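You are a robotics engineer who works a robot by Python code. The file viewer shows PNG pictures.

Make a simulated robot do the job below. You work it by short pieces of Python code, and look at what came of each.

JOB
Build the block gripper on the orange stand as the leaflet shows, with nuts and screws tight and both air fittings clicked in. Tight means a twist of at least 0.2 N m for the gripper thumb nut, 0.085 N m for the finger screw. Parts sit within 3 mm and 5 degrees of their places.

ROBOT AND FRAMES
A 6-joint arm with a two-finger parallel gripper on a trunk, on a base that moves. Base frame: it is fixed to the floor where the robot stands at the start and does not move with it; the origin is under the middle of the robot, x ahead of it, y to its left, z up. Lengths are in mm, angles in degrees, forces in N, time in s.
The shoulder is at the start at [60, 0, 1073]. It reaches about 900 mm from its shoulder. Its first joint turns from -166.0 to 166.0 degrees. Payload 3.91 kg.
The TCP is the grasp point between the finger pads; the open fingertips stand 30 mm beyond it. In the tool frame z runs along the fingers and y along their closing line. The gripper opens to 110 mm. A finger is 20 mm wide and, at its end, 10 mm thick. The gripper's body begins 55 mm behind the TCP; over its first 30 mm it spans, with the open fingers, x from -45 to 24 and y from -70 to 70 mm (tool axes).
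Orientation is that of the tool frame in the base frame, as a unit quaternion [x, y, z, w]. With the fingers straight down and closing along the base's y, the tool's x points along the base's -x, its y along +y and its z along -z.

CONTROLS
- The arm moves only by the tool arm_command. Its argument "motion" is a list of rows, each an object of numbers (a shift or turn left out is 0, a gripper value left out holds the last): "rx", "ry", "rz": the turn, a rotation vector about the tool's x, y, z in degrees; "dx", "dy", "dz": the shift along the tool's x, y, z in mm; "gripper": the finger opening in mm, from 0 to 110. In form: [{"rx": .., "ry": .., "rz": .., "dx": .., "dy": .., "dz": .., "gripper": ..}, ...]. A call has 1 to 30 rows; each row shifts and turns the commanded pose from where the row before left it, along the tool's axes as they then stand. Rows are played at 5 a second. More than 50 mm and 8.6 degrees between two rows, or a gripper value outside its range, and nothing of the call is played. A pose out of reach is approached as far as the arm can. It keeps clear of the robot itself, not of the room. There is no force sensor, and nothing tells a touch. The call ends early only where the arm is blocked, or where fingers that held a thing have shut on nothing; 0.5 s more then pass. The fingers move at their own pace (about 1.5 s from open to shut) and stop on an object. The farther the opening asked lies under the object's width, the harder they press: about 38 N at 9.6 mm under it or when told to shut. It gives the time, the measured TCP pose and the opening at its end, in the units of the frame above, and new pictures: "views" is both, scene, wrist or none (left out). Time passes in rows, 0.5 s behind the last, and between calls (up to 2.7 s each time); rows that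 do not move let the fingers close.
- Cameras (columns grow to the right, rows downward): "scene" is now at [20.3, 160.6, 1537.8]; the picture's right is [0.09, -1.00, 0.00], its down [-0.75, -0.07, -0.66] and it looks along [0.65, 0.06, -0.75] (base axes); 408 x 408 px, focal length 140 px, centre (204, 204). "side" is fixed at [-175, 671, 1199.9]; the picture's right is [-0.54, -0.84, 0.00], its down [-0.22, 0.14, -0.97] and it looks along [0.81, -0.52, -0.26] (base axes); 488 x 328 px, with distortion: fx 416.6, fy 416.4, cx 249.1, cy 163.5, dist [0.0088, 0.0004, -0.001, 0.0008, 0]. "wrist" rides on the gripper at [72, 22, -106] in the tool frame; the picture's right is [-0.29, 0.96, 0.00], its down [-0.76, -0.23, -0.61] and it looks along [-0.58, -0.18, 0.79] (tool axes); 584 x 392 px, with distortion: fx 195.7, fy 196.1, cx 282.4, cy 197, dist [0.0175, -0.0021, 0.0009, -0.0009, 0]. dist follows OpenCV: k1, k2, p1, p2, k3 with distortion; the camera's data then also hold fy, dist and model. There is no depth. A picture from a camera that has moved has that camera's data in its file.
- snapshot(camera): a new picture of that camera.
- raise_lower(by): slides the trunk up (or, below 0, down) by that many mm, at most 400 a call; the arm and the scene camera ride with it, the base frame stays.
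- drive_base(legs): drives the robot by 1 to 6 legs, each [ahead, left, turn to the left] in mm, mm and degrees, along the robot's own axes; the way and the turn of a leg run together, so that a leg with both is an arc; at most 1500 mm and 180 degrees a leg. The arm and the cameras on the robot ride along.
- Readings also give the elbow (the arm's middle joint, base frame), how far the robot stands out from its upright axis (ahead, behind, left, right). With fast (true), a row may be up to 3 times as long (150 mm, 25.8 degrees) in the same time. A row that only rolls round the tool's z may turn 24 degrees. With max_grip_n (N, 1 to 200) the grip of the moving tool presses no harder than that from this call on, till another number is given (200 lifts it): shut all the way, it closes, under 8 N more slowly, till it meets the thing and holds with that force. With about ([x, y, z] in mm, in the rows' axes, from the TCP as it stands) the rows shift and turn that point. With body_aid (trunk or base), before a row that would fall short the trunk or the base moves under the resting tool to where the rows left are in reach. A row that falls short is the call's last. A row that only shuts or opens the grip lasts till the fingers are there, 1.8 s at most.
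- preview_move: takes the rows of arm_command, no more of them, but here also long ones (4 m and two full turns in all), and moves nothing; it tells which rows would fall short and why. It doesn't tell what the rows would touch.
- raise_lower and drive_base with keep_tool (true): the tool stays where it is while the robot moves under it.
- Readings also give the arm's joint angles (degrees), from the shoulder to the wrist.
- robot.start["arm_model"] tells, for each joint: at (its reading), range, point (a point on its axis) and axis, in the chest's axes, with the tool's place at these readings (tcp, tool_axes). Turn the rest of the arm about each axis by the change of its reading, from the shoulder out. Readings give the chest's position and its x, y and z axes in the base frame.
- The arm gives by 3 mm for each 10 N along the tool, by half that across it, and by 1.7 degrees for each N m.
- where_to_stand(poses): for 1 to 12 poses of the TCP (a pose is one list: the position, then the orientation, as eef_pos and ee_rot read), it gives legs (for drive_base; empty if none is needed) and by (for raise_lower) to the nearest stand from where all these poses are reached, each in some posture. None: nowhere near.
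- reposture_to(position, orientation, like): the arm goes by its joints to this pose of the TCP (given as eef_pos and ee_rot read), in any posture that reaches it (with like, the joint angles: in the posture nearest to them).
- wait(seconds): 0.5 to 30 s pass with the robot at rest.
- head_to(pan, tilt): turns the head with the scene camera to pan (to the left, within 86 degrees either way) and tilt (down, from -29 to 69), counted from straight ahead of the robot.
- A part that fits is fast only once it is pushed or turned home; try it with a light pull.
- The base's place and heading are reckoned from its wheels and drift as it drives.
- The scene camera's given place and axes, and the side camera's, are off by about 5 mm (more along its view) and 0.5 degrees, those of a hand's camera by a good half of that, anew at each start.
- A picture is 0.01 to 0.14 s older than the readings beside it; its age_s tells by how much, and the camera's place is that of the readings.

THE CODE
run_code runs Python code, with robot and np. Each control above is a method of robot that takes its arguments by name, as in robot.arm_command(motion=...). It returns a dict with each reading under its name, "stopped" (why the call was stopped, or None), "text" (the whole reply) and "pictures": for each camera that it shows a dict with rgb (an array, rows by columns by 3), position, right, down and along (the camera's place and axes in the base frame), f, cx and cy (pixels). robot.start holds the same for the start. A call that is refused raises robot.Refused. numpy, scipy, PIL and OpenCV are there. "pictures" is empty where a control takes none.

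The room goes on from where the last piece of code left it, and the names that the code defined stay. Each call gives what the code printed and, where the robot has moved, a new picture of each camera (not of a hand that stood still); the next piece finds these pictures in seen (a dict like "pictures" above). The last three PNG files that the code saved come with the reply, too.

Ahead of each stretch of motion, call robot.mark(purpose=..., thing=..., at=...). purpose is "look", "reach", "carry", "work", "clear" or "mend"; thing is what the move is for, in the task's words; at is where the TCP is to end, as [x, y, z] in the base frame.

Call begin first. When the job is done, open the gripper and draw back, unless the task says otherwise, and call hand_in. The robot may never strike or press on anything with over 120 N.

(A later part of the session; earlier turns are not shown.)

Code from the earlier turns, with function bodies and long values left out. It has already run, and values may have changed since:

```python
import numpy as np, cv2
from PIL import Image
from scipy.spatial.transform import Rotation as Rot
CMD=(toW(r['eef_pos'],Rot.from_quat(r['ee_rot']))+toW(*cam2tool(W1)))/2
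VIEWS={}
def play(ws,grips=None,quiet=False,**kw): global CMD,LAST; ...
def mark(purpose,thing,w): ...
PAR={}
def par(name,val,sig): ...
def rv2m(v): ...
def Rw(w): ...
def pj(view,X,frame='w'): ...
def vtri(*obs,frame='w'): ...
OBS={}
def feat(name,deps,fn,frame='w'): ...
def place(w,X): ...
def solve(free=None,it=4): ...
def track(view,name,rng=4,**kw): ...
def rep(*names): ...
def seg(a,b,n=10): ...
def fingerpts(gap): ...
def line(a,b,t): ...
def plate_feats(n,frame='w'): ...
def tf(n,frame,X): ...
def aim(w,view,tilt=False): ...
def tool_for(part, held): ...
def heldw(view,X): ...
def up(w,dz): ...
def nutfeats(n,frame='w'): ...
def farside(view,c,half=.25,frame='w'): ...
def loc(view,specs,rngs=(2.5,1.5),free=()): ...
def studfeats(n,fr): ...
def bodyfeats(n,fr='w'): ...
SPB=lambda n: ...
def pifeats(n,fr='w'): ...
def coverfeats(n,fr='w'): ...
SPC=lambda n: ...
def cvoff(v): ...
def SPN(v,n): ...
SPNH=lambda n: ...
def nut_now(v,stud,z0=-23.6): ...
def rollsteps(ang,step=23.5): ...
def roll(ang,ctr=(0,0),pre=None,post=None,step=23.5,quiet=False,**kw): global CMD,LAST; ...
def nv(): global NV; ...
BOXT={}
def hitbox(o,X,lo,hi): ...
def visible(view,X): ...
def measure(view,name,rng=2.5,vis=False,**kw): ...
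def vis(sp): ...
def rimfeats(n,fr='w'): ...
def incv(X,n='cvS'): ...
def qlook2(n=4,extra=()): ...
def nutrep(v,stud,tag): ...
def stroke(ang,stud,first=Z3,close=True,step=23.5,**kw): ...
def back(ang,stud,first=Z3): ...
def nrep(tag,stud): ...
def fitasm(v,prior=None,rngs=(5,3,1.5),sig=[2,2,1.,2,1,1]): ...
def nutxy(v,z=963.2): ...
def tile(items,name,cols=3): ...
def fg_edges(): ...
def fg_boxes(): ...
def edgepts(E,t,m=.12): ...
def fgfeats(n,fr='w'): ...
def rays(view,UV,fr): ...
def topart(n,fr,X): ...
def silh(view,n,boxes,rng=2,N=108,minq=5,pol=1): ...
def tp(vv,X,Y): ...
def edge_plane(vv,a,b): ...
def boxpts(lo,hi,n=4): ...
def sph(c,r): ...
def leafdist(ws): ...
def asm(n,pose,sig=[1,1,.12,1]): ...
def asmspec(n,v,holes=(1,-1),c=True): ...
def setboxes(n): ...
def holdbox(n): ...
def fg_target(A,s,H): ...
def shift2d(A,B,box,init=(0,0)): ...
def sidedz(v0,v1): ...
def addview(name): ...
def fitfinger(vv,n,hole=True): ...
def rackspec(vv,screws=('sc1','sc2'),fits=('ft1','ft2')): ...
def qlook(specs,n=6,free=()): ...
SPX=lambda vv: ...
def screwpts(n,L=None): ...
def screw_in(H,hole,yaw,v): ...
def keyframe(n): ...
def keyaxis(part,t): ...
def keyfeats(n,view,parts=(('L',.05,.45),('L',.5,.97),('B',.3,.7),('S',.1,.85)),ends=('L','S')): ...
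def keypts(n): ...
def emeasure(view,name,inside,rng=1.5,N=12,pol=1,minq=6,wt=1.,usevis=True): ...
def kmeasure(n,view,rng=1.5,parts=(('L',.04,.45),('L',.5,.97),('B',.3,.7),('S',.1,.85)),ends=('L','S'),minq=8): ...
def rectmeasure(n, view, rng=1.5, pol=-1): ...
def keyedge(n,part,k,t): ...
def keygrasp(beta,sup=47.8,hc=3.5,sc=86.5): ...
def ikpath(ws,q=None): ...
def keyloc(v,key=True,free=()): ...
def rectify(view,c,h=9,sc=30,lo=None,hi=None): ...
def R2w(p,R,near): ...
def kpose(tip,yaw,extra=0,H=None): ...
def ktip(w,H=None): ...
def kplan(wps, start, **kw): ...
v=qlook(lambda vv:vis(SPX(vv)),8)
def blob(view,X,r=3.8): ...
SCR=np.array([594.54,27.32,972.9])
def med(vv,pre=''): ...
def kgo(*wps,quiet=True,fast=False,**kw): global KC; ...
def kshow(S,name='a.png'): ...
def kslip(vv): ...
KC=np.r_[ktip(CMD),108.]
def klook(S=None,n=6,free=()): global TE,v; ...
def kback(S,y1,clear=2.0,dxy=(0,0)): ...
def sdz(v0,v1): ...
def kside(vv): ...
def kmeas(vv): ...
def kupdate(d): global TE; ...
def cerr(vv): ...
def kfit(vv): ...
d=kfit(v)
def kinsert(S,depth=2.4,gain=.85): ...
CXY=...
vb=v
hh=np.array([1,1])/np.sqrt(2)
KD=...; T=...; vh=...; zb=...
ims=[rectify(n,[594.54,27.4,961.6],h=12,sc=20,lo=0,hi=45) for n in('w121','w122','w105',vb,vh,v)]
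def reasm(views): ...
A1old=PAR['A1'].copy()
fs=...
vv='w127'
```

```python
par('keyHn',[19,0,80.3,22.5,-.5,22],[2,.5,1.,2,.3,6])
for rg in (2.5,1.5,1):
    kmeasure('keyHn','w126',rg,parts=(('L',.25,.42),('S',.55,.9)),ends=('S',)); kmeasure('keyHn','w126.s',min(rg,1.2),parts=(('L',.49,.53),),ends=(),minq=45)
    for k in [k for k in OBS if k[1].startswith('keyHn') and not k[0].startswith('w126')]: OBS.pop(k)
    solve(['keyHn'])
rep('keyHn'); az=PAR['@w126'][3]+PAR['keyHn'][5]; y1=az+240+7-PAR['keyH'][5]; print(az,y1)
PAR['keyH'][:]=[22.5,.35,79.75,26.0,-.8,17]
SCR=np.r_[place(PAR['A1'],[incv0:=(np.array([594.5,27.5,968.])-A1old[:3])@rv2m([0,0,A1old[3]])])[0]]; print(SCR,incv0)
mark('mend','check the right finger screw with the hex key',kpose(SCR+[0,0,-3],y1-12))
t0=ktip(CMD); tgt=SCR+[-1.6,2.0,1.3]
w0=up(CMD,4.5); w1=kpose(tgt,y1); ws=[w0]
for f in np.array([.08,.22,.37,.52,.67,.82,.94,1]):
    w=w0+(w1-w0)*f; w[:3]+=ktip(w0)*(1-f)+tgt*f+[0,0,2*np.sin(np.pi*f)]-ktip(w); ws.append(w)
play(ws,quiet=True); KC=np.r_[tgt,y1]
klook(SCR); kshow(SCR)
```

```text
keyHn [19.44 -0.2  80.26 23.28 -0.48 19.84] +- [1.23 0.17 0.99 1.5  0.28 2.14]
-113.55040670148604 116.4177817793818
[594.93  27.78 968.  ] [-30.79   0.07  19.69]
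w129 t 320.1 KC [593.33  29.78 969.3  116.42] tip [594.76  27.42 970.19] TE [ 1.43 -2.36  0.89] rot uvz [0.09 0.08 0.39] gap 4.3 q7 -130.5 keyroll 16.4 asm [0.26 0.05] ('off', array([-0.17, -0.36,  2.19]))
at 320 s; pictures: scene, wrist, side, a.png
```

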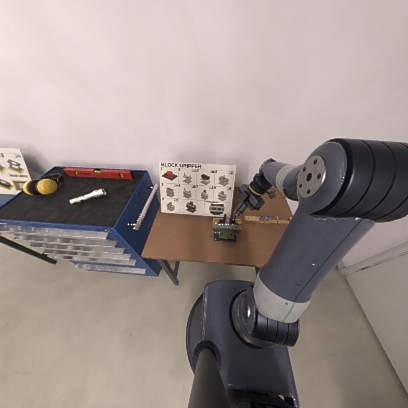

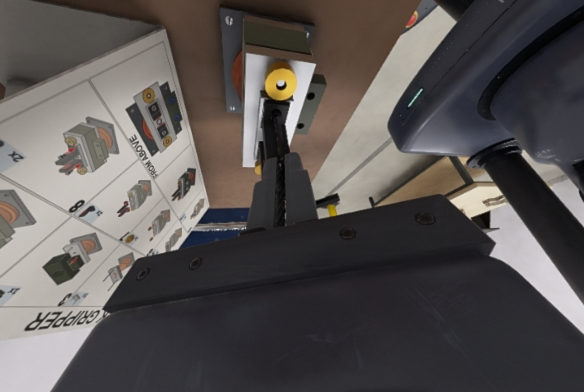

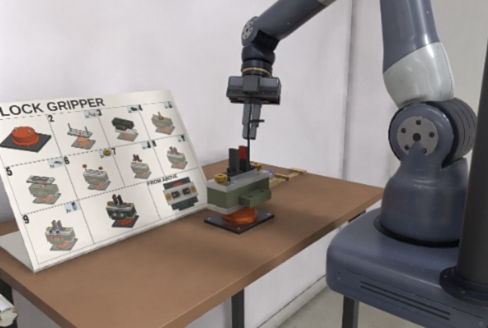

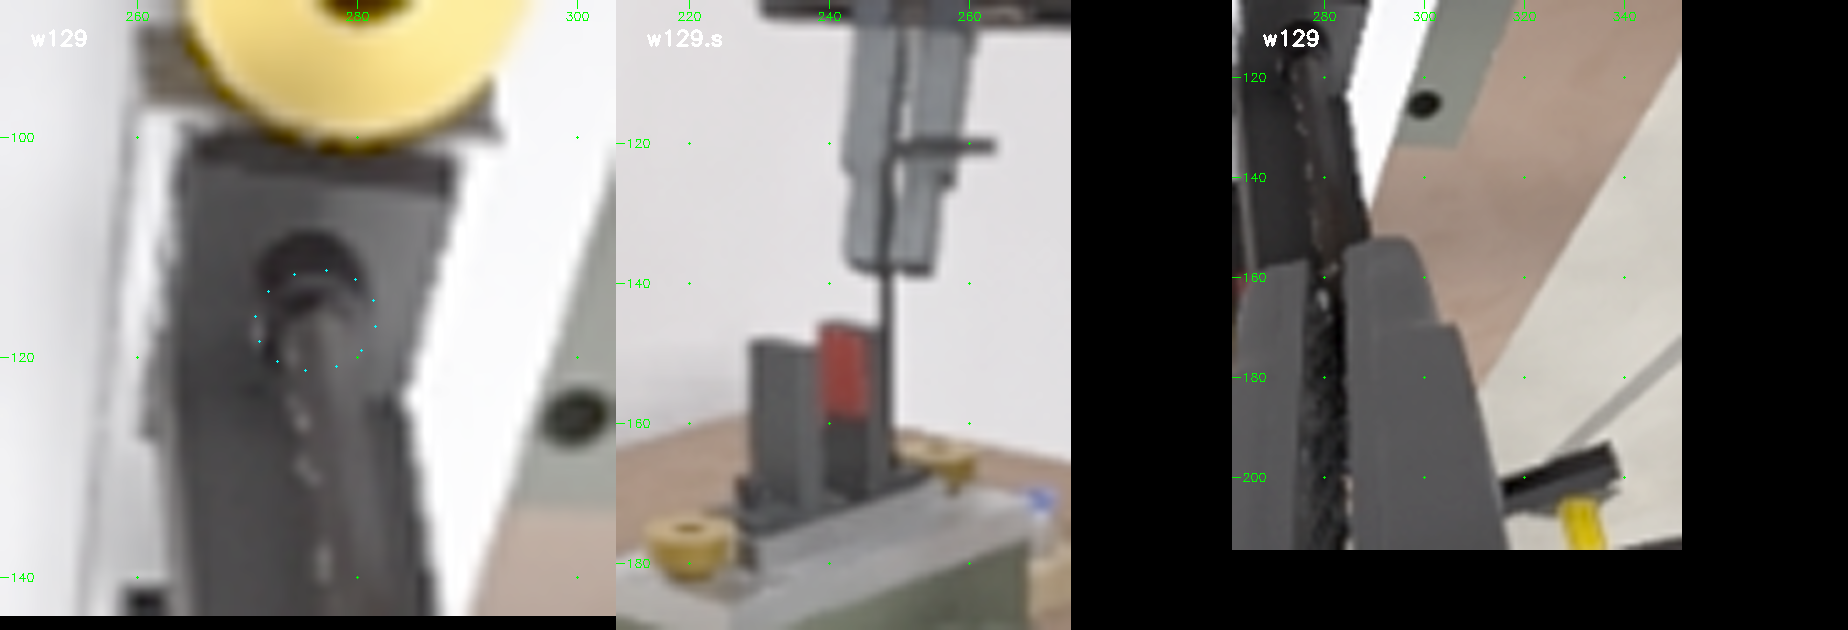

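```python
vfree=v
kinsert(SCR,2.8,gain=.6); T=klook(SCR); kshow(SCR)
```

```text
w130 t 320.8 KC [593.43  30.   964.41 114.42] tip [594.9   27.81 967.89] TE [ 1.48 -2.19  3.49] rot uvz [0.2  0.07 0.78] gap 4.3 q7 -129.6 keyroll 16.1 asm [0.26 0.06] ('off', array([-0.02,  0.03, -0.11]))
at 321 s; pictures: scene, wrist, side, a.png
```

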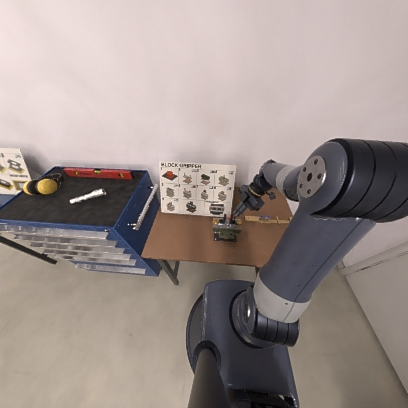

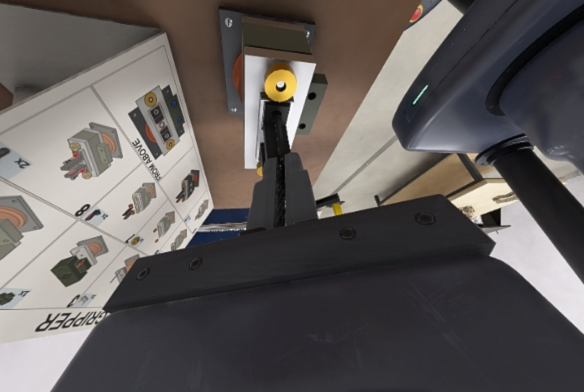

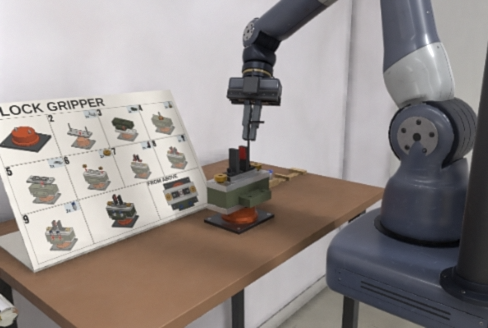

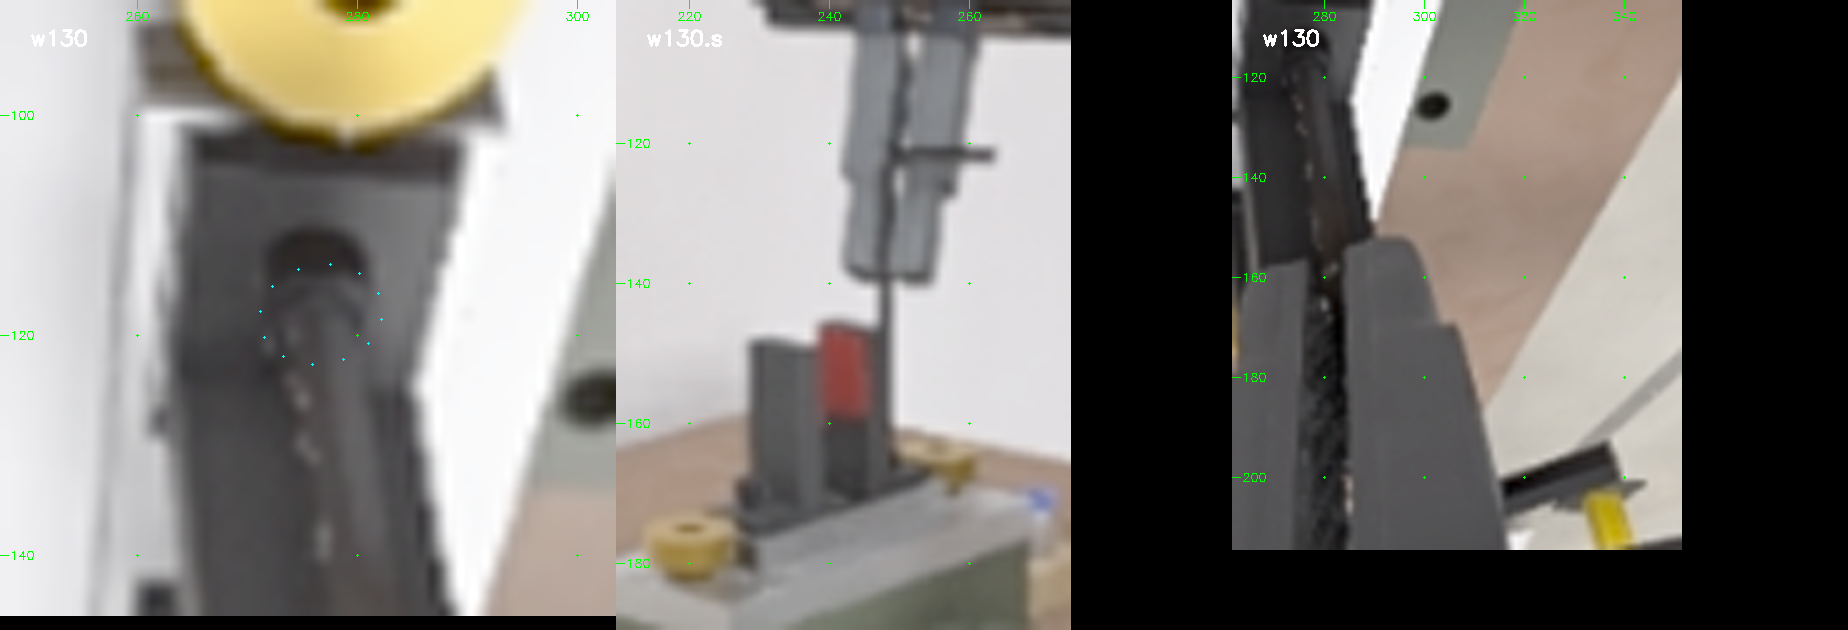

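```python
def kstep(dy,dz=0,dxy=(0,0),n=None):
    n=n or max(1,int(np.ceil(abs(dy)/8.4))); P=[KC+np.r_[dxy,dz,dy]*(i+1)/n for i in range(n)]
    play([kpose(p[:3],p[3]) for p in P],quiet=True); KC[:]=P[-1]
kstep(10,.7,n=3); T=klook(SCR); kshow(SCR)
```

```text
w131 t 321.7 KC [593.43  30.   965.11 124.42] tip [594.98  27.87 966.53] TE [ 1.55 -2.12  1.43] rot uvz [-0.01  0.45  0.18] gap 4.3 q7 -135.7 keyroll 16.6 asm [0.3  0.07] ('off', array([ 0.05,  0.09, -1.47]))
at 322 s; pictures: scene, wrist, side, a.png
```

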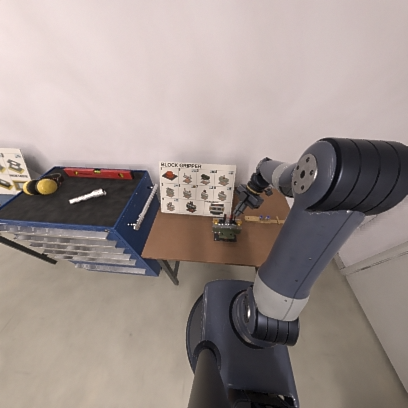

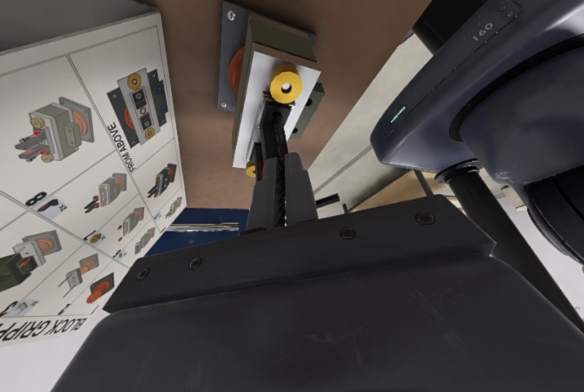

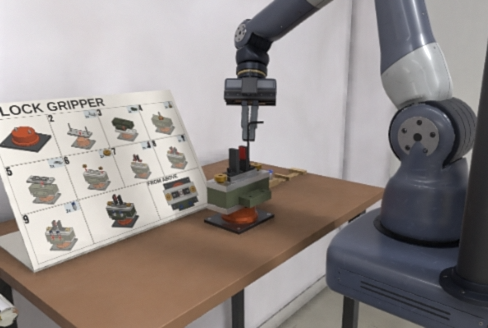

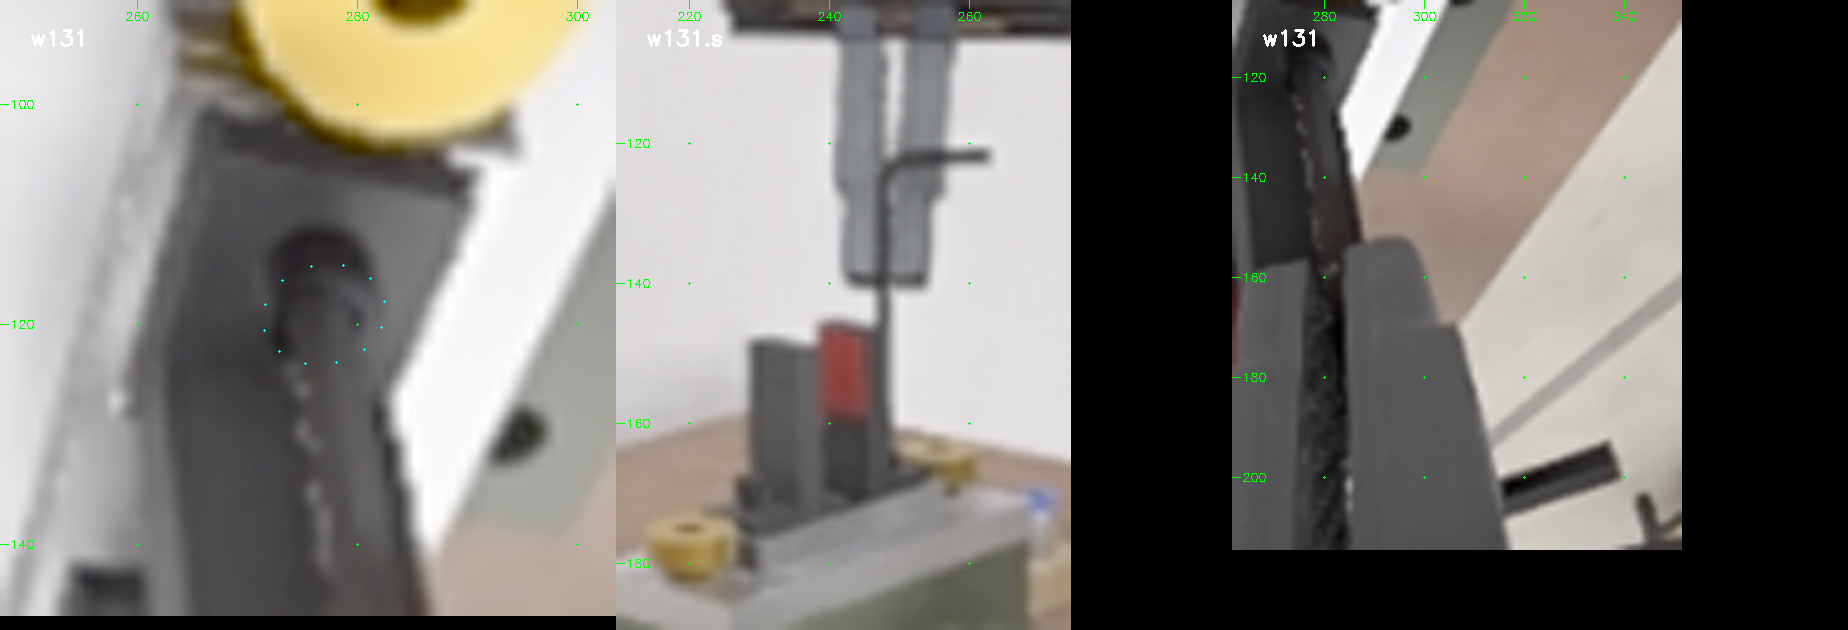

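```python
kstep(-4,-2.2,n=2); klook(SCR)
kstep(-6); klook(SCR); kshow(SCR)
```

```text
w132 t 322.4 KC [593.43  30.   962.91 120.42] tip [594.91  28.13 964.99] TE [ 1.49 -1.86  2.08] rot uvz [0.28 0.17 0.62] gap 4.3 q7 -133.8 keyroll 16.4 asm [0.31 0.07] ('off', array([-0.01,  0.35, -3.01]))
w133 t 323.2 KC [593.43  30.   962.91 114.42] tip [594.63  28.29 965.28] TE [ 1.21 -1.71  2.37] rot uvz [0.04 0.41 0.49] gap 4.1 q7 -129.2 keyroll 19.4 asm [0.31 0.06] ('off', array([-0.3 ,  0.51, -2.72]))
at 323 s; pictures: scene, wrist, side, a.png
```

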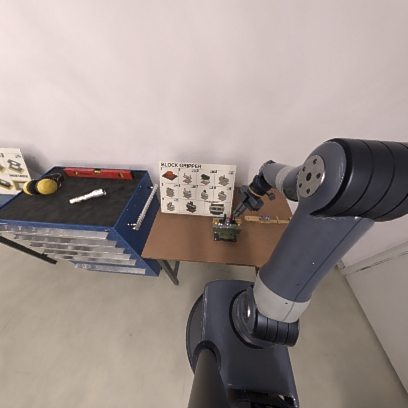

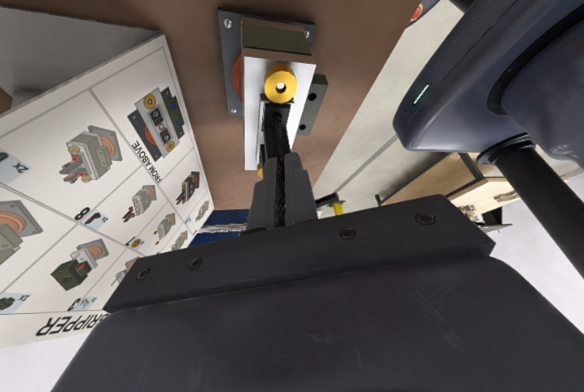

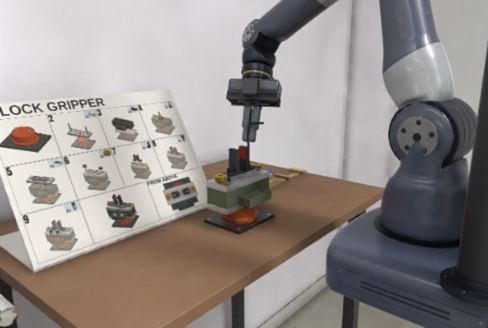

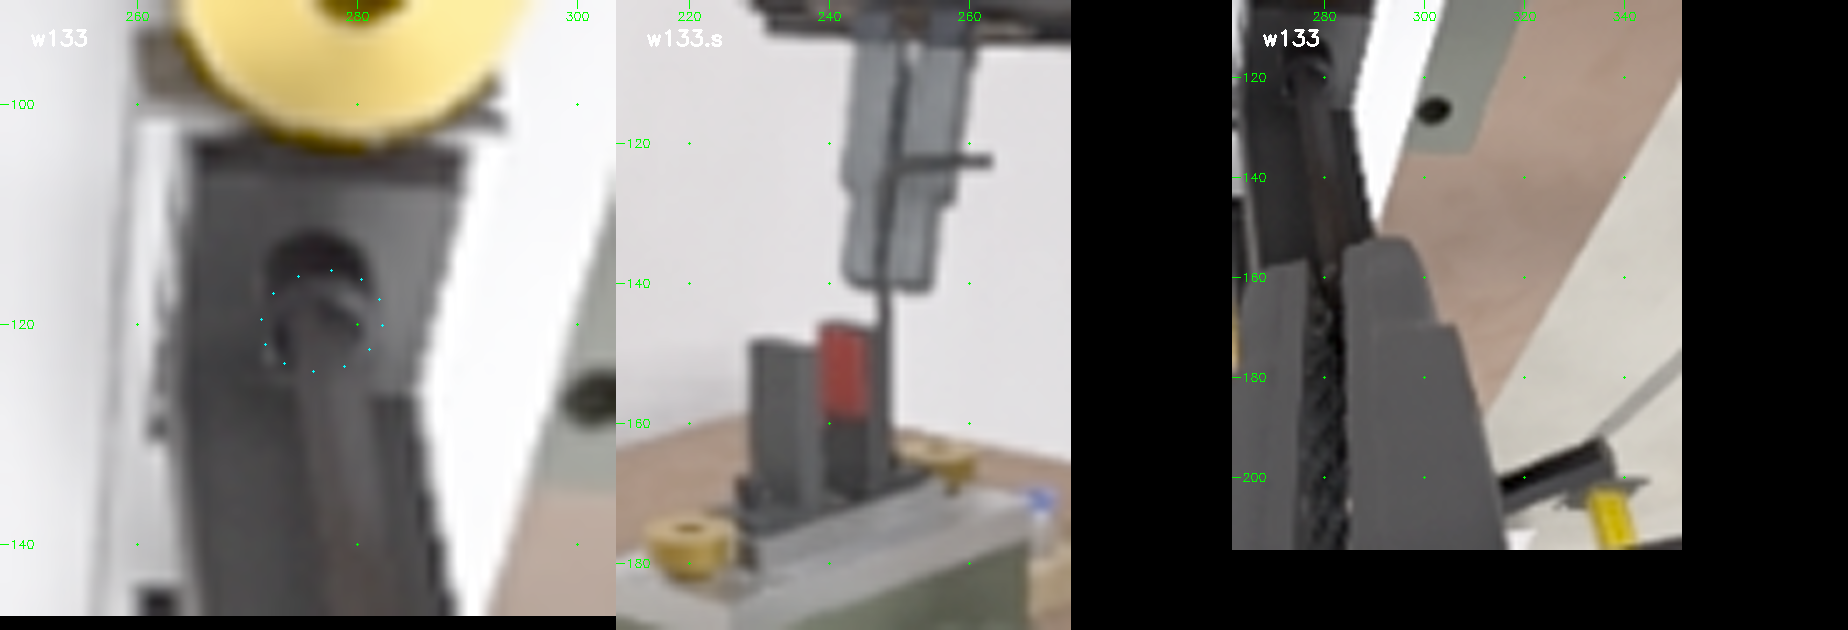

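```python
kstep(-2.5); klook(SCR,n=8)
def rr(vs):
    for vv in vs:
        p=VIEWS[vv]; print(vv,np.round(p['KC'][3],1),*[np.round(Rot.from_matrix(Rw(x)@Rw(p['cmd']).T).as_rotvec(degrees=True),2) for x in(PAR['@'+vv],p['eef'],p['camw'])],np.round(np.array(p['q'])-ikpath([p['cmd']],np.array(p['q']))[0][0],1))
rr(['w129','w130','w131','w132','w133',v])
tile([(n,(308,182,348,212),10,dict(gamma=.7,grid=10)) for n in('w132','w133',v,'w126')],'b.png',4)
```

```text
w134 t 323.6 KC [593.43  30.   962.91 111.92] tip [594.12  28.28 965.15] TE [ 0.69 -1.71  2.25] rot uvz [0.06 0.5  0.84] gap 4.1 q7 -127.6 keyroll 21.9 asm [0.26 0.03] ('off', array([-0.81,  0.5 , -2.85]))
w129 116.4 [0.17 0.14 0.34] [0.   0.03 0.42] [ 0.04 -0.01  0.44] [ 0.5 -0.1  0.  -0.4 -0.3  0.7 -0.7]
w130 114.4 [0.27 0.15 0.76] [ 0.12 -0.01  0.72] [ 0.15 -0.02  0.89] [ 0.4  0.   0.  -0.8 -0.3  1.3 -0.8]
w131 124.4 [0.1  0.52 0.11] [-0.13  0.44  0.18] [-0.09  0.35  0.29] [ 0.3  0.2  0.  -0.6 -0.4  1.1 -0.1]
w132 120.4 [0.34 0.2  0.56] [0.17 0.15 0.6 ] [0.26 0.14 0.77] [ 0.5  0.1  0.  -0.7 -0.2  1.  -0.8]
w133 114.4 [0.16 0.46 0.47] [-0.09  0.37  0.45] [-0.06  0.34  0.58] [ 0.3  0.1  0.  -0.8 -0.3  1.2 -0.3]
w134 111.9 [0.12 0.52 0.84] [0.   0.44 0.74] [0.01 0.5  0.92] [ 0.2  0.2  0.  -0.9 -0.6  1.4 -0.4]
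at 324 s; pictures: scene, wrist, side, b.png
```

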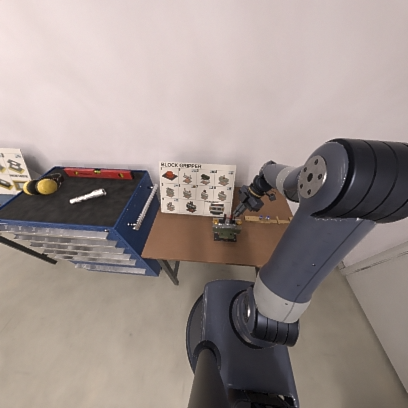

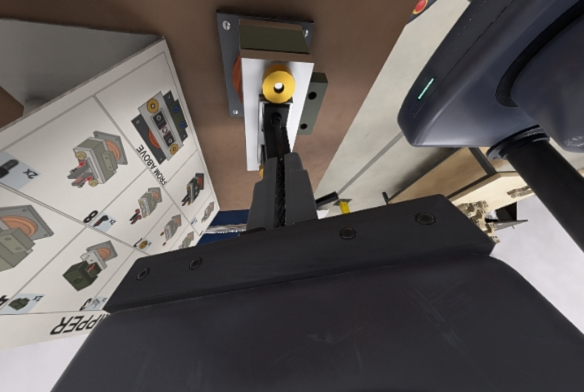

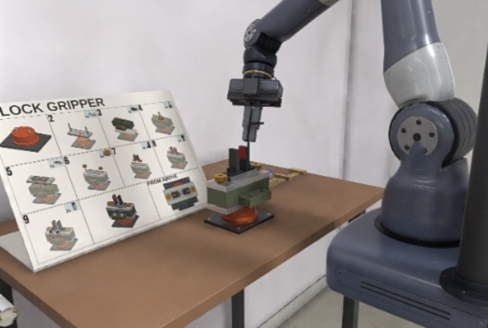

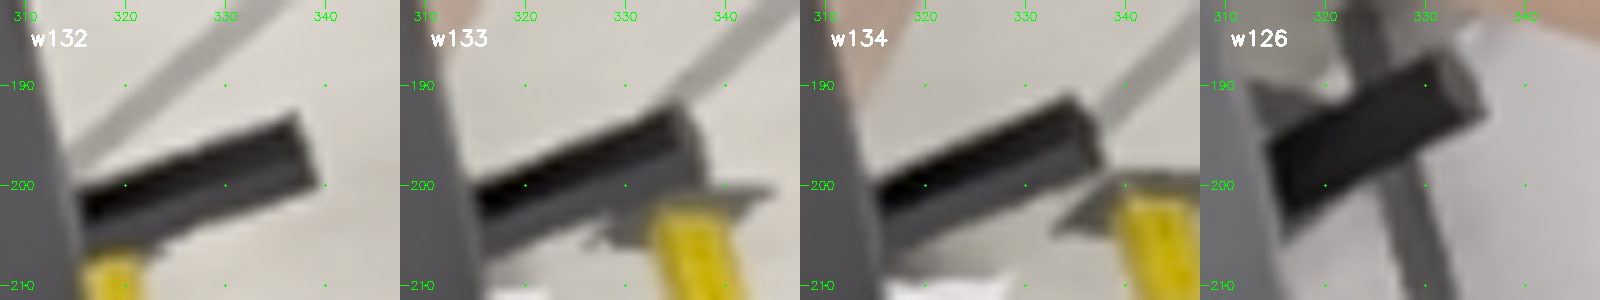

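```python
ob=[(n,blob(n,[594.9,89.8,972.3])) for n in('w99','w107','w108','w112','w117','w121','w125')]
X,r_=vtri(*ob); print(X,r_); inL=(X-A1old[:3])@rv2m([0,0,A1old[3]]); print(inL)
ims=[rectify(n,X,h=7,sc=25) for n,_ in ob]+[rectify('w126',X,h=7,sc=25)]
Image.fromarray(np.vstack([np.hstack(ims[:4]),np.hstack(ims[4:])])).save('b.png')
reasm(['w133','w134'])
S=place(PAR['A1'],inL)[0]; ys=np.arange(-170,205,2.); i0=np.argmin(abs(ys)); q00=np.array([-10,21.7,0,100,0,58,10.])
Qa,oa=ikpath([kpose(S,y) for y in ys[i0:]],q00); Qb,ob_=ikpath([kpose(S,y) for y in ys[i0::-1]],q00)
Q=np.vstack([Qb[:0:-1],Qa]); ok=np.r_[ob_[:0:-1],oa]; print(S,ys[ok].min(),ys[ok].max(),leafdist([kpose(S,y) for y in ys]),Q.min(0),Q.max(0))
```

```text
w99 blob [594.73  90.06 972.3 ] r 2.75 lo/hi 6 23 hex corner az 39.0 0.45
w107 blob [595.13  89.83 972.3 ] r 2.58 lo/hi 11 39 hex corner az 31.0 0.66
w108 blob [594.96  89.51 972.3 ] r 2.88 lo/hi 32 68 hex corner az 53.0 0.26
w112 blob [595.11  89.66 972.3 ] r 2.82 lo/hi 31 67 hex corner az 38.0 0.29
w117 blob [595.02  89.59 972.3 ] r 2.85 lo/hi 31 65 hex corner az 42.0 0.43
w121 blob [595.    89.49 972.3 ] r 2.8 lo/hi 28 69 hex corner az 41.0 0.42
w125 blob [594.87  89.66 972.3 ] r 2.75 lo/hi 11 38 hex corner az 42.0 0.69
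[594.93  89.67 972.2 ] [array([0.4, 0.2]), array([-0.3, -0.2]), array([-0.2, -0.1]), array([-0. ,  0.1]), array([-0.1, -0. ]), array([-0.3, -0.1]), array([ 0., -0.])]
[31.38  0.16 23.9 ]
A1 [594.73  58.79 948.31  90.53] +- [0.12 0.13 0.02 0.08]
[594.28  90.17 972.2 ] -150.0 186.0 82.02674339284758 [ -35.17    4.42    0.     78.06  -30.6    32.64 -184.35] [ -2.66  33.98   0.   116.94  30.57  93.99 185.8 ]
at 324 s; pictures: b.png
```

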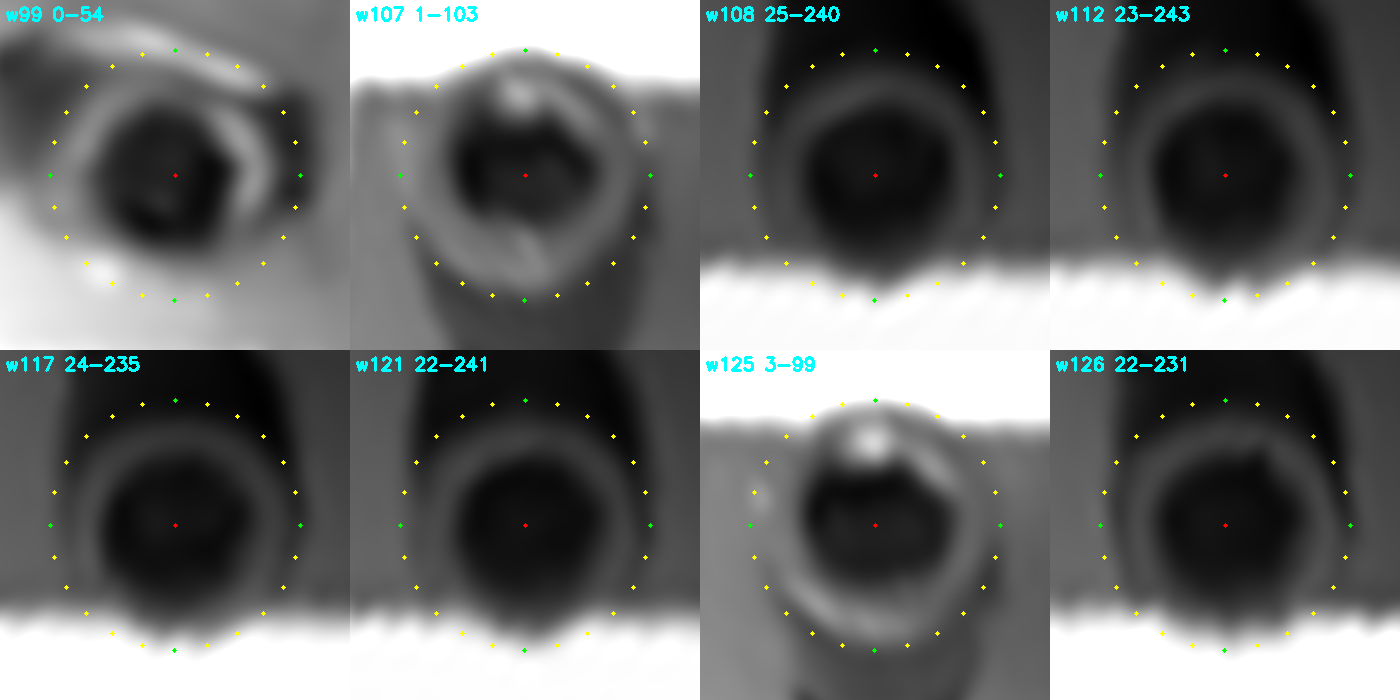

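```python
SCL=S.copy(); PAR['keyH'][5]=22
mark('carry','hex key to the left finger screw',kpose(SCL,173))
pre=[KC+[0,0,.8,3],KC+[0,0,5,4],KC+[0,0,11,5]]
ws,P=kplan([[573,36,979,125],[573,82,981,160],np.r_[SCL+[-1.7,2,5],172],np.r_[SCL+[-1.7,2,2.2],173]],pre[-1],vmax=14,acc=7,wmax=8.2,blend=9)
print(np.round(P[:,:4],1)); d=np.hypot(np.maximum(abs(P[:,0]+1.5-594.7)-11,0),np.maximum(abs(P[:,1]-2-58.7)-19.8,0)); print(d.min()); assert d.min()>8
play(np.vstack([[kpose(p[:3],p[3]) for p in pre],ws]),quiet=True); KC[:]=P[-1][:4]
klook(SCL,n=8); reasm([v]); SCL=place(PAR['A1'],inL)[0]
def kfull(vv,prior,sig=[1,.3,.5,1,.3,4]):
    for k in [k for k in OBS if k[1].startswith('keyH')]: OBS.pop(k)
    par('keyHn',prior,sig)
    for rg in (2,1.5,1):
        f=kmeasure('keyHn',vv,rg,parts=(('L',.2,.42),('S',.55,.9)),ends=('S',),minq=5)
        z0=(1013.5-ktip(PAR['@'+vv])[2])/83.7; kmeasure('keyHn',vv+'.s',min(rg,1.3),parts=(('L',z0,z0+.05),('S',.6,.88)),ends=(),minq=45)
        o,R=keyframe('keyHn'); feat('keyHn.end',['keyHn','keyd'],lambda t:keyframe('keyHn')[0]+np.c_[(t-.5)*1.5,0*t+2.6,0*t]@(keyframe('keyHn')[1]@rv2m([0,0,-PAR['keyHn'][5]])).T,'t')
        emeasure(vv,'keyHn.end',lambda t:np.tile(o+R@[0,0,8],(len(t),1)),rg,N=3,pol=-1,minq=3,usevis=False)
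        solve(['keyHn'])
    rep('keyHn'); med(vv,'keyHn'); med(vv+'.s','keyHn'); print('tip',ktip(PAR['@'+vv],PAR['keyHn']),'old',ktip(PAR['@'+vv]))
kfull(v,PAR['keyH']); print(SCL); kshow(SCL)
tile([(n,(264,108,296,168),13,dict(gamma=.5,grid=10)) for n in('w127','w129',v)],'c.png',3)
```

```text
[[587.4  31.8 975.4 119.3]
 [575.9  36.4 978.3 124.8]
 [573.   45.6 979.4 132.3]
 [573.   55.6 979.9 139.9]
 [573.   65.5 980.3 147.4]
 [573.   75.4 980.7 155. ]
 [577.6  84.  980.1 162.6]
 [588.7  90.1 977.8 169.6]
 [592.6  92.2 974.4 173. ]]
5.765825274271558
Traceback (most recent call last):
  File "code138", line 5, in <module>
    print(np.round(P[:,:4],1)); d=np.hypot(np.maximum(abs(P[:,0]+1.5-594.7)-11,0),np.maximum(abs(P[:,1]-2-58.7)-19.8,0)); print(d.min()); assert d.min()>8
                                                                                                                                                 ^^^^^^^^^
AssertionError
at 324 s; pictures: none, as the robot has not moved
```

```python
ws,P=kplan([[571,27,979,127],[571,94,981,162],np.r_[SCL+[-1.7,2,5],172],np.r_[SCL+[-1.7,2,2.2],173]],pre[-1],vmax=15,acc=7,wmax=8.2,blend=11)
d=np.hypot(np.maximum(abs(P[:,0]+1.5-594.7)-11,0),np.maximum(abs(P[:,1]-2-58.7)-19.8,0)); print(d.min()); assert d.min()>8
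play(np.vstack([[kpose(p[:3],p[3]) for p in pre],ws]),quiet=True); KC[:]=P[-1][:4]
klook(SCL,n=8); reasm([v]); SCL=place(PAR['A1'],inL)[0]
def kfull(vv,prior,sig=[1,.3,.5,1,.3,4]):
    for k in [k for k in OBS if k[1].startswith('keyH')]: OBS.pop(k)
    par('keyHn',prior,sig)
    for rg in (2,1.5,1):
        f=kmeasure('keyHn',vv,rg,parts=(('L',.2,.42),('S',.55,.9)),ends=('S',),minq=5)
        z0=(1013.5-ktip(PAR['@'+vv])[2])/83.7; kmeasure('keyHn',vv+'.s',min(rg,1.3),parts=(('L',z0,z0+.05),('S',.6,.88)),ends=(),minq=45)
        o,R=keyframe('keyHn'); feat('keyHn.end',['keyHn','keyd'],lambda t:keyframe('keyHn')[0]+np.c_[(t-.5)*1.5,0*t+2.6,0*t]@(keyframe('keyHn')[1]@rv2m([0,0,-PAR['keyHn'][5]])).T,'t')
        emeasure(vv,'keyHn.end',lambda t:np.tile(o+R@[0,0,8],(len(t),1)),rg,N=3,pol=-1,minq=3,usevis=False)
        solve(['keyHn'])
    rep('keyHn'); med(vv,'keyHn'); med(vv+'.s','keyHn'); print('tip',ktip(PAR['@'+vv],PAR['keyHn']),'old',ktip(PAR['@'+vv]))
kfull(v,PAR['keyH']); print(SCL); kshow(SCL)
tile([(n,(264,108,296,168),13,dict(gamma=.5,grid=10)) for n in('w127','w129',v)],'c.png',3)
```

```text
11.200000000000045
w135 t 326.3 KC [592.58  92.17 974.4  173.  ] tip [592.61  90.83 974.17] TE [ 0.03 -1.34 -0.24] rot uvz [-0.05  0.41  0.48] gap 4.2 q7 -162.4 keyroll 14.7 asm [0.27 0.1 ] ('off', array([-1.67,  0.66,  1.96]))
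A1 [594.65  58.61 948.31  90.61] +- [0.19 0.17 0.02 0.11]
keyHn [24.82 -0.17 79.5  25.15 -0.7  23.98] +- [0.67 0.13 0.49 0.75 0.25 2.08]
w135 {'keyHn.L2_0.20_0.42': -0.03, 'keyHn.L5_0.20_0.42': -0.01}
w135.s {'keyHn.L5_0.47_0.52': 0.19, 'keyHn.L2_0.47_0.52': 0.15}
tip [594.79  90.92 973.44] old [592.55  90.65 974.24]
[594.15  89.99 972.2 ]
at 326 s; pictures: scene, wrist, side, a.png, c.png
```

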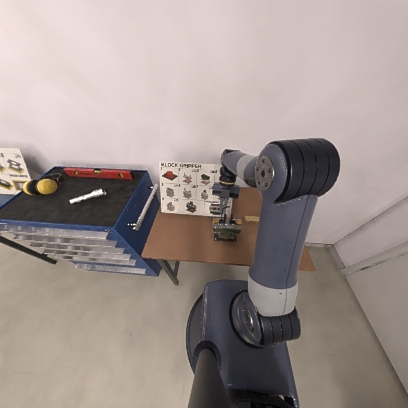

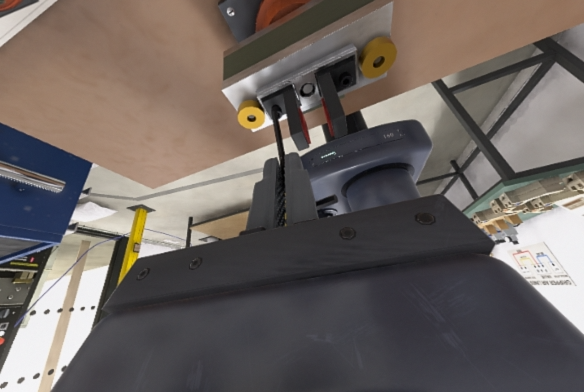

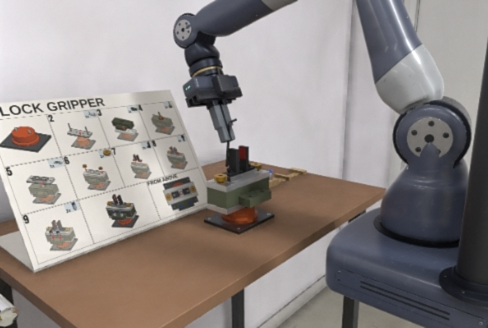

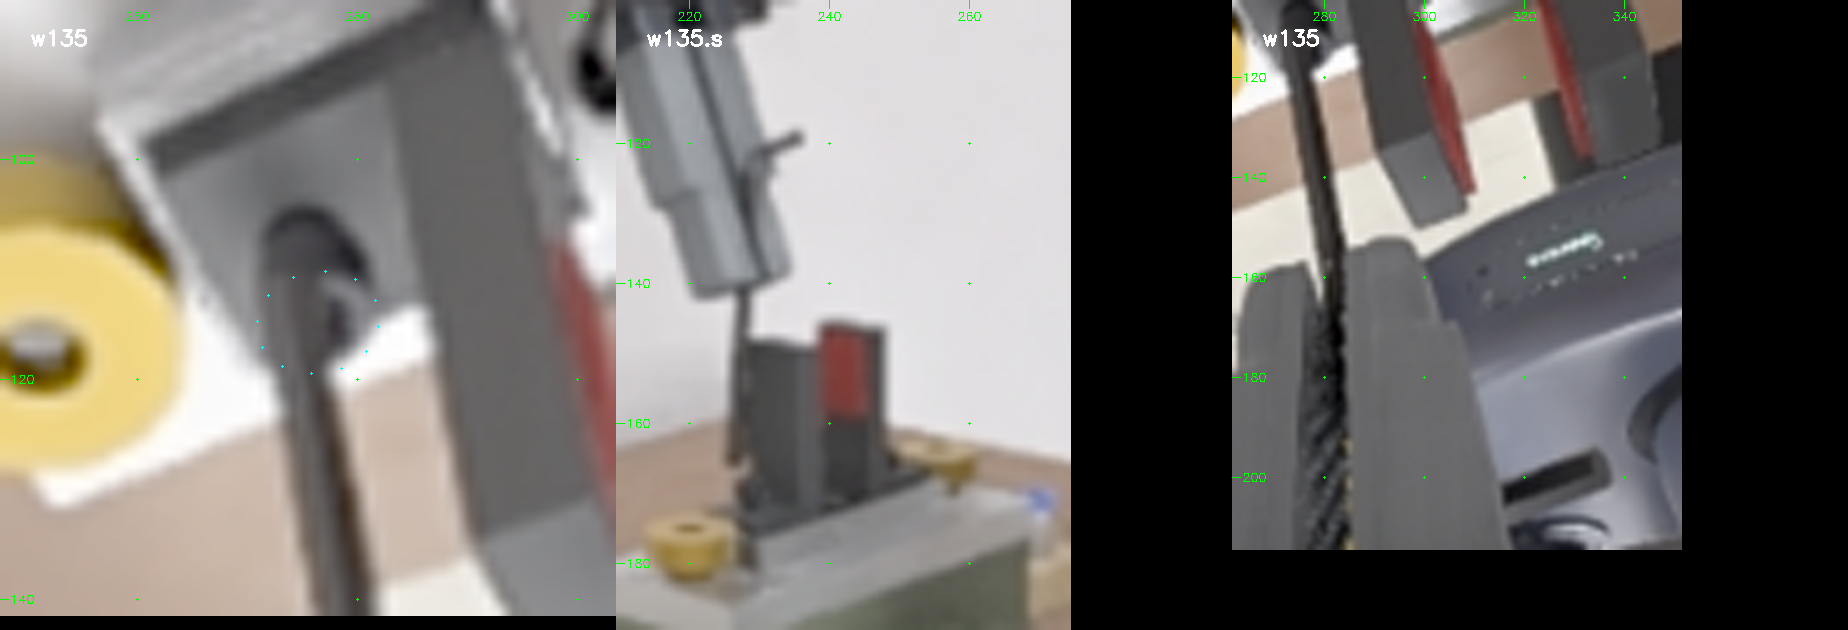

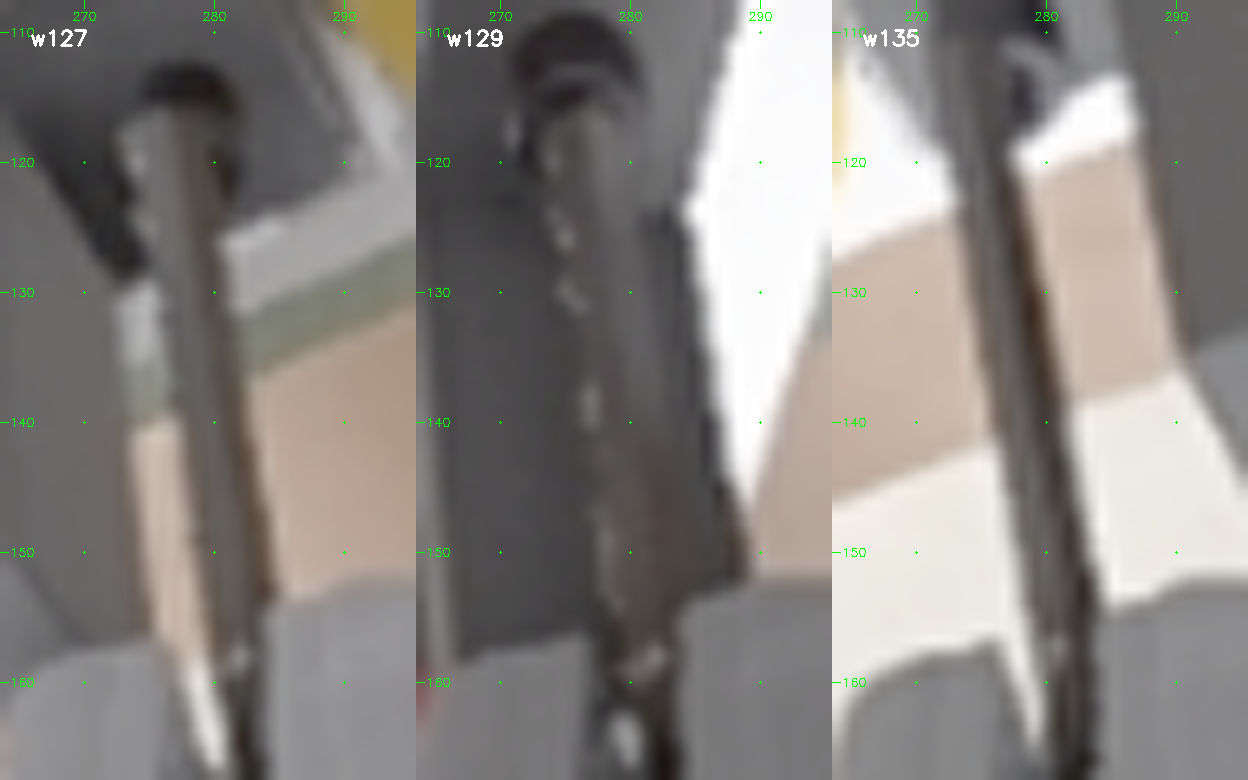

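```python
def kfull(vv,prior,sig=[1.5,.3,1,1.5,.3,4],sparts=None):
    for k in [k for k in OBS if k[1].startswith('keyH')]: OBS.pop(k)
    par('keyHn',prior,sig)
    for rg in (2,1.5,1):
        f=kmeasure('keyHn',vv,rg,parts=(('L',.15,.35),('L',.35,.52),('S',.58,.9)),ends=('S',),minq=5)
        z0=(1013.5-ktip(PAR['@'+vv])[2])/83.7; g=kmeasure('keyHn',vv+'.s',min(rg,1.3),parts=(('L',z0,z0+.05),('S',.68,.9)),ends=(),minq=45)
        o,R=keyframe('keyHn'); feat('keyHn.end',['keyHn','keyd'],lambda t:keyframe('keyHn')[0]+np.c_[(t-.5)*1.5,0*t+2.6,0*t]@(keyframe('keyHn')[1]@rv2m([0,0,-PAR['keyHn'][5]])).T,'t')
        emeasure(vv,'keyHn.end',lambda t:np.tile(o+R@[0,0,8],(len(t),1)),rg,N=3,pol=-1,minq=2,usevis=False)
        solve(['keyHn'])
    rep('keyHn'); med(vv,'keyHn'); med(vv+'.s','keyHn'); print('tip',ktip(PAR['@'+vv],PAR['keyHn']),'old',ktip(PAR['@'+vv]))
kfull(v,[27.5,.2,78,30.3,-.6,24])
vv=v; tile([(vv,(262,98,352,215),7,dict(gamma=.5,extra=pj(vv,keypts('keyHn'),'t'))),(vv+'.s',(208,110,246,180),12,dict(extra=pj(vv+'.s',keypts('keyHn'),'t'),gamma=.7)),(vv,(264,100,288,124),24,dict(gamma=.4,grid=5))],'a.png',3)
```

```text
keyHn [28.4   0.06 76.14 31.35 -0.55 23.3 ] +- [0.11 0.08 0.12 0.21 0.11 0.67]
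w135 {'keyHn.L2_0.15_0.35': -0.06, 'keyHn.L5_0.15_0.35': 0.07, 'keyHn.L2_0.35_0.52': 0.2, 'keyHn.L5_0.35_0.52': 0.01, 'keyHn.S3_0.58_0.90': 0.2, 'keyHn.S0_0.58_0.90': 0.21, 'keyHn.Se4': 0.0, 'keyHn.end': -0.08}
w135.s {'keyHn.L5_0.47_0.52': 0.28, 'keyHn.L2_0.47_0.52': 0.22, 'keyHn.S3_0.68_0.90': -0.05}
tip [599.43  90.14 974.85] old [592.55  90.65 974.24]
at 326 s; pictures: a.png
```

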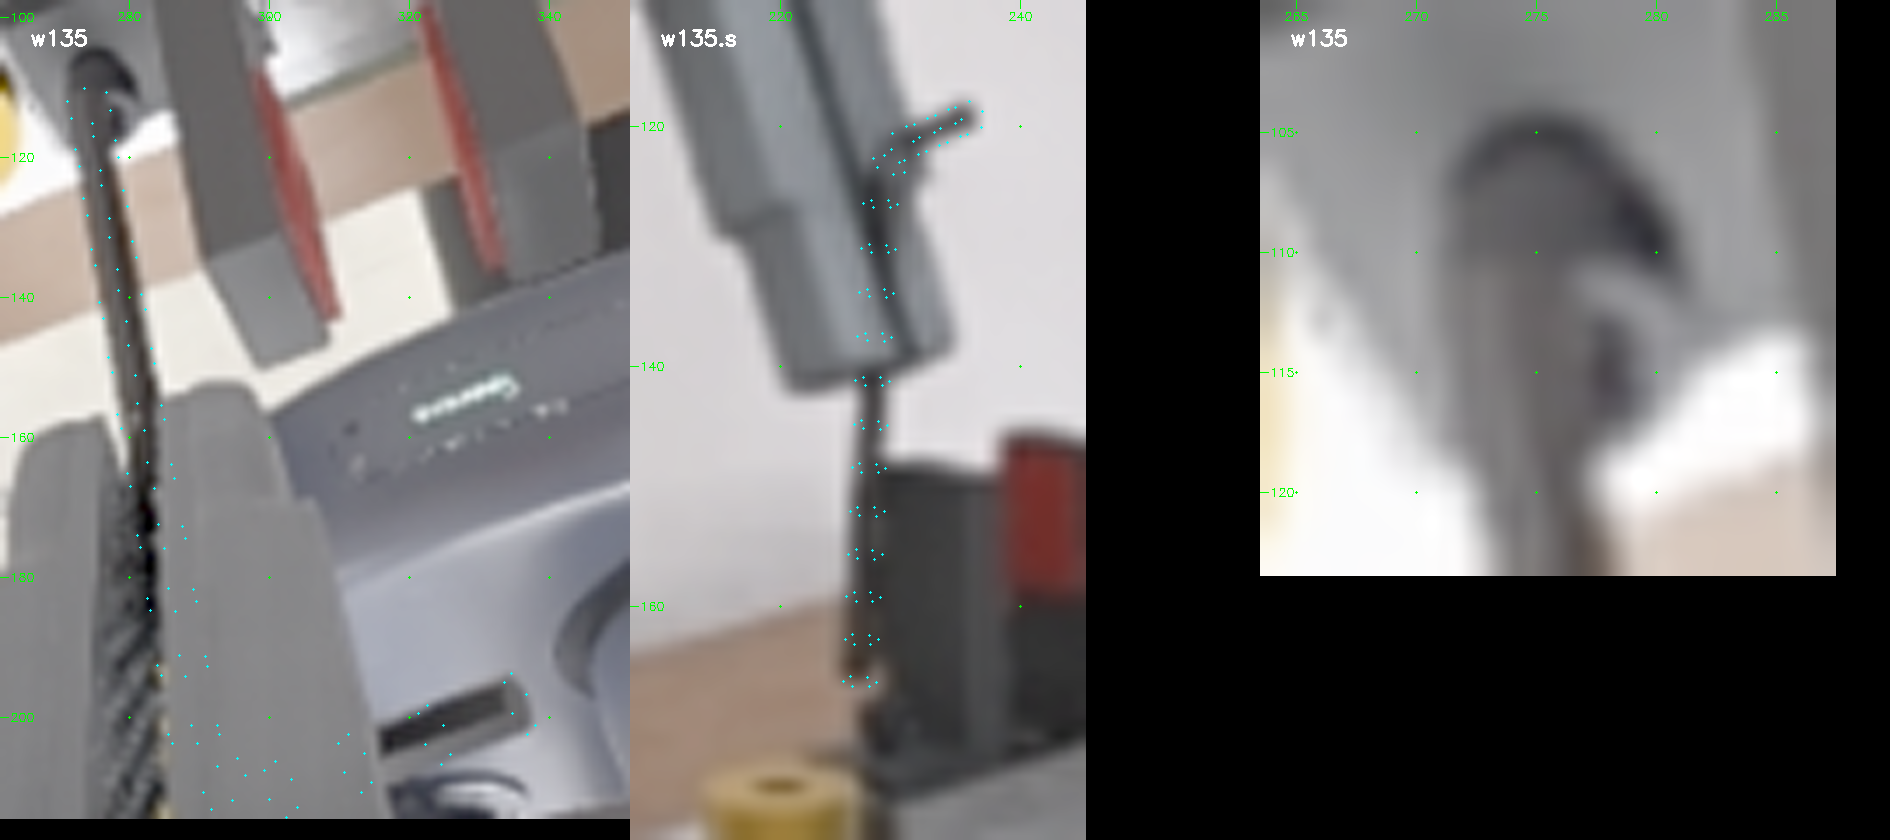

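```python
PAR['keyH'][:]=PAR['keyHn']; SCL=np.array([594.2,90.05,972.1])
S=SCL+[0,0,-5]; Qa,oa=ikpath([kpose(S,y) for y in ys[i0:]],q00); Qb,ob_=ikpath([kpose(S,y) for y in ys[i0::-1]],q00)
Q=np.vstack([Qb[:0:-1],Qa]); ok=np.r_[ob_[:0:-1],oa]; print(ys[ok].min(),ys[ok].max(),leafdist([kpose(S,y) for y in ys]),Q[ok].min(0),Q[ok].max(0),abs(np.diff(Q,axis=0)).max(0)/2)
TE=ktip(PAR['@'+v])-ktip(CMD); print(TE)
tgt=SCL+[0,0,1.8]-TE-[.3,-.2,0]; w1=kpose(tgt,171); play([(CMD+w1)/2,w1],quiet=True); KC[:]=np.r_[tgt,171]
klook(SCL,n=8); kfull(v,PAR['keyH'])
vv=v; tile([(vv,(262,98,352,215),7,dict(gamma=.5,extra=pj(vv,keypts('keyHn'),'t'))),(vv+'.s',(208,110,246,180),12,dict(gamma=.7)),(vv,(264,98,288,122),24,dict(gamma=.4,grid=5))],'a.png',3)
```

```text
-150.0 186.0 67.23397464191551 [ -37.96    3.65    0.     75.63  -39.     23.86 -171.42] [  0.16  37.36   0.   121.16  38.97  98.13 171.75] [0.48 0.29 0.   0.39 1.9  0.66 3.01]
[-0.02 -1.47 -0.21]
w136 t 327.0 KC [593.92  91.72 974.11 171.  ] tip [595.85  89.83 974.68] TE [ 1.94 -1.89  0.57] rot uvz [-0.16 -0.15  0.49] gap 4.2 q7 -161.3 keyroll 25.3 asm [0.26 0.09] ('off', array([ 1.65, -0.22,  2.58]))
keyHn [27.84 -0.03 76.86 30.6  -0.51 24.42] +- [0.11 0.08 0.18 0.22 0.12 0.73]
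w136 {'keyHn.L2_0.15_0.35': 0.01, 'keyHn.L5_0.15_0.35': 0.09, 'keyHn.L2_0.35_0.52': 0.31, 'keyHn.L5_0.35_0.52': 0.09, 'keyHn.S0_0.58_0.90': -0.06, 'keyHn.Se4': 0.19, 'keyHn.end': -0.02}
w136.s {'keyHn.L5_0.46_0.51': 0.31, 'keyHn.L2_0.46_0.51': 0.19, 'keyHn.S3_0.68_0.90': -0.02}
tip [595.02  90.05 974.35] old [595.85  89.83 974.68]
at 327 s; pictures: scene, wrist, side, a.png
```

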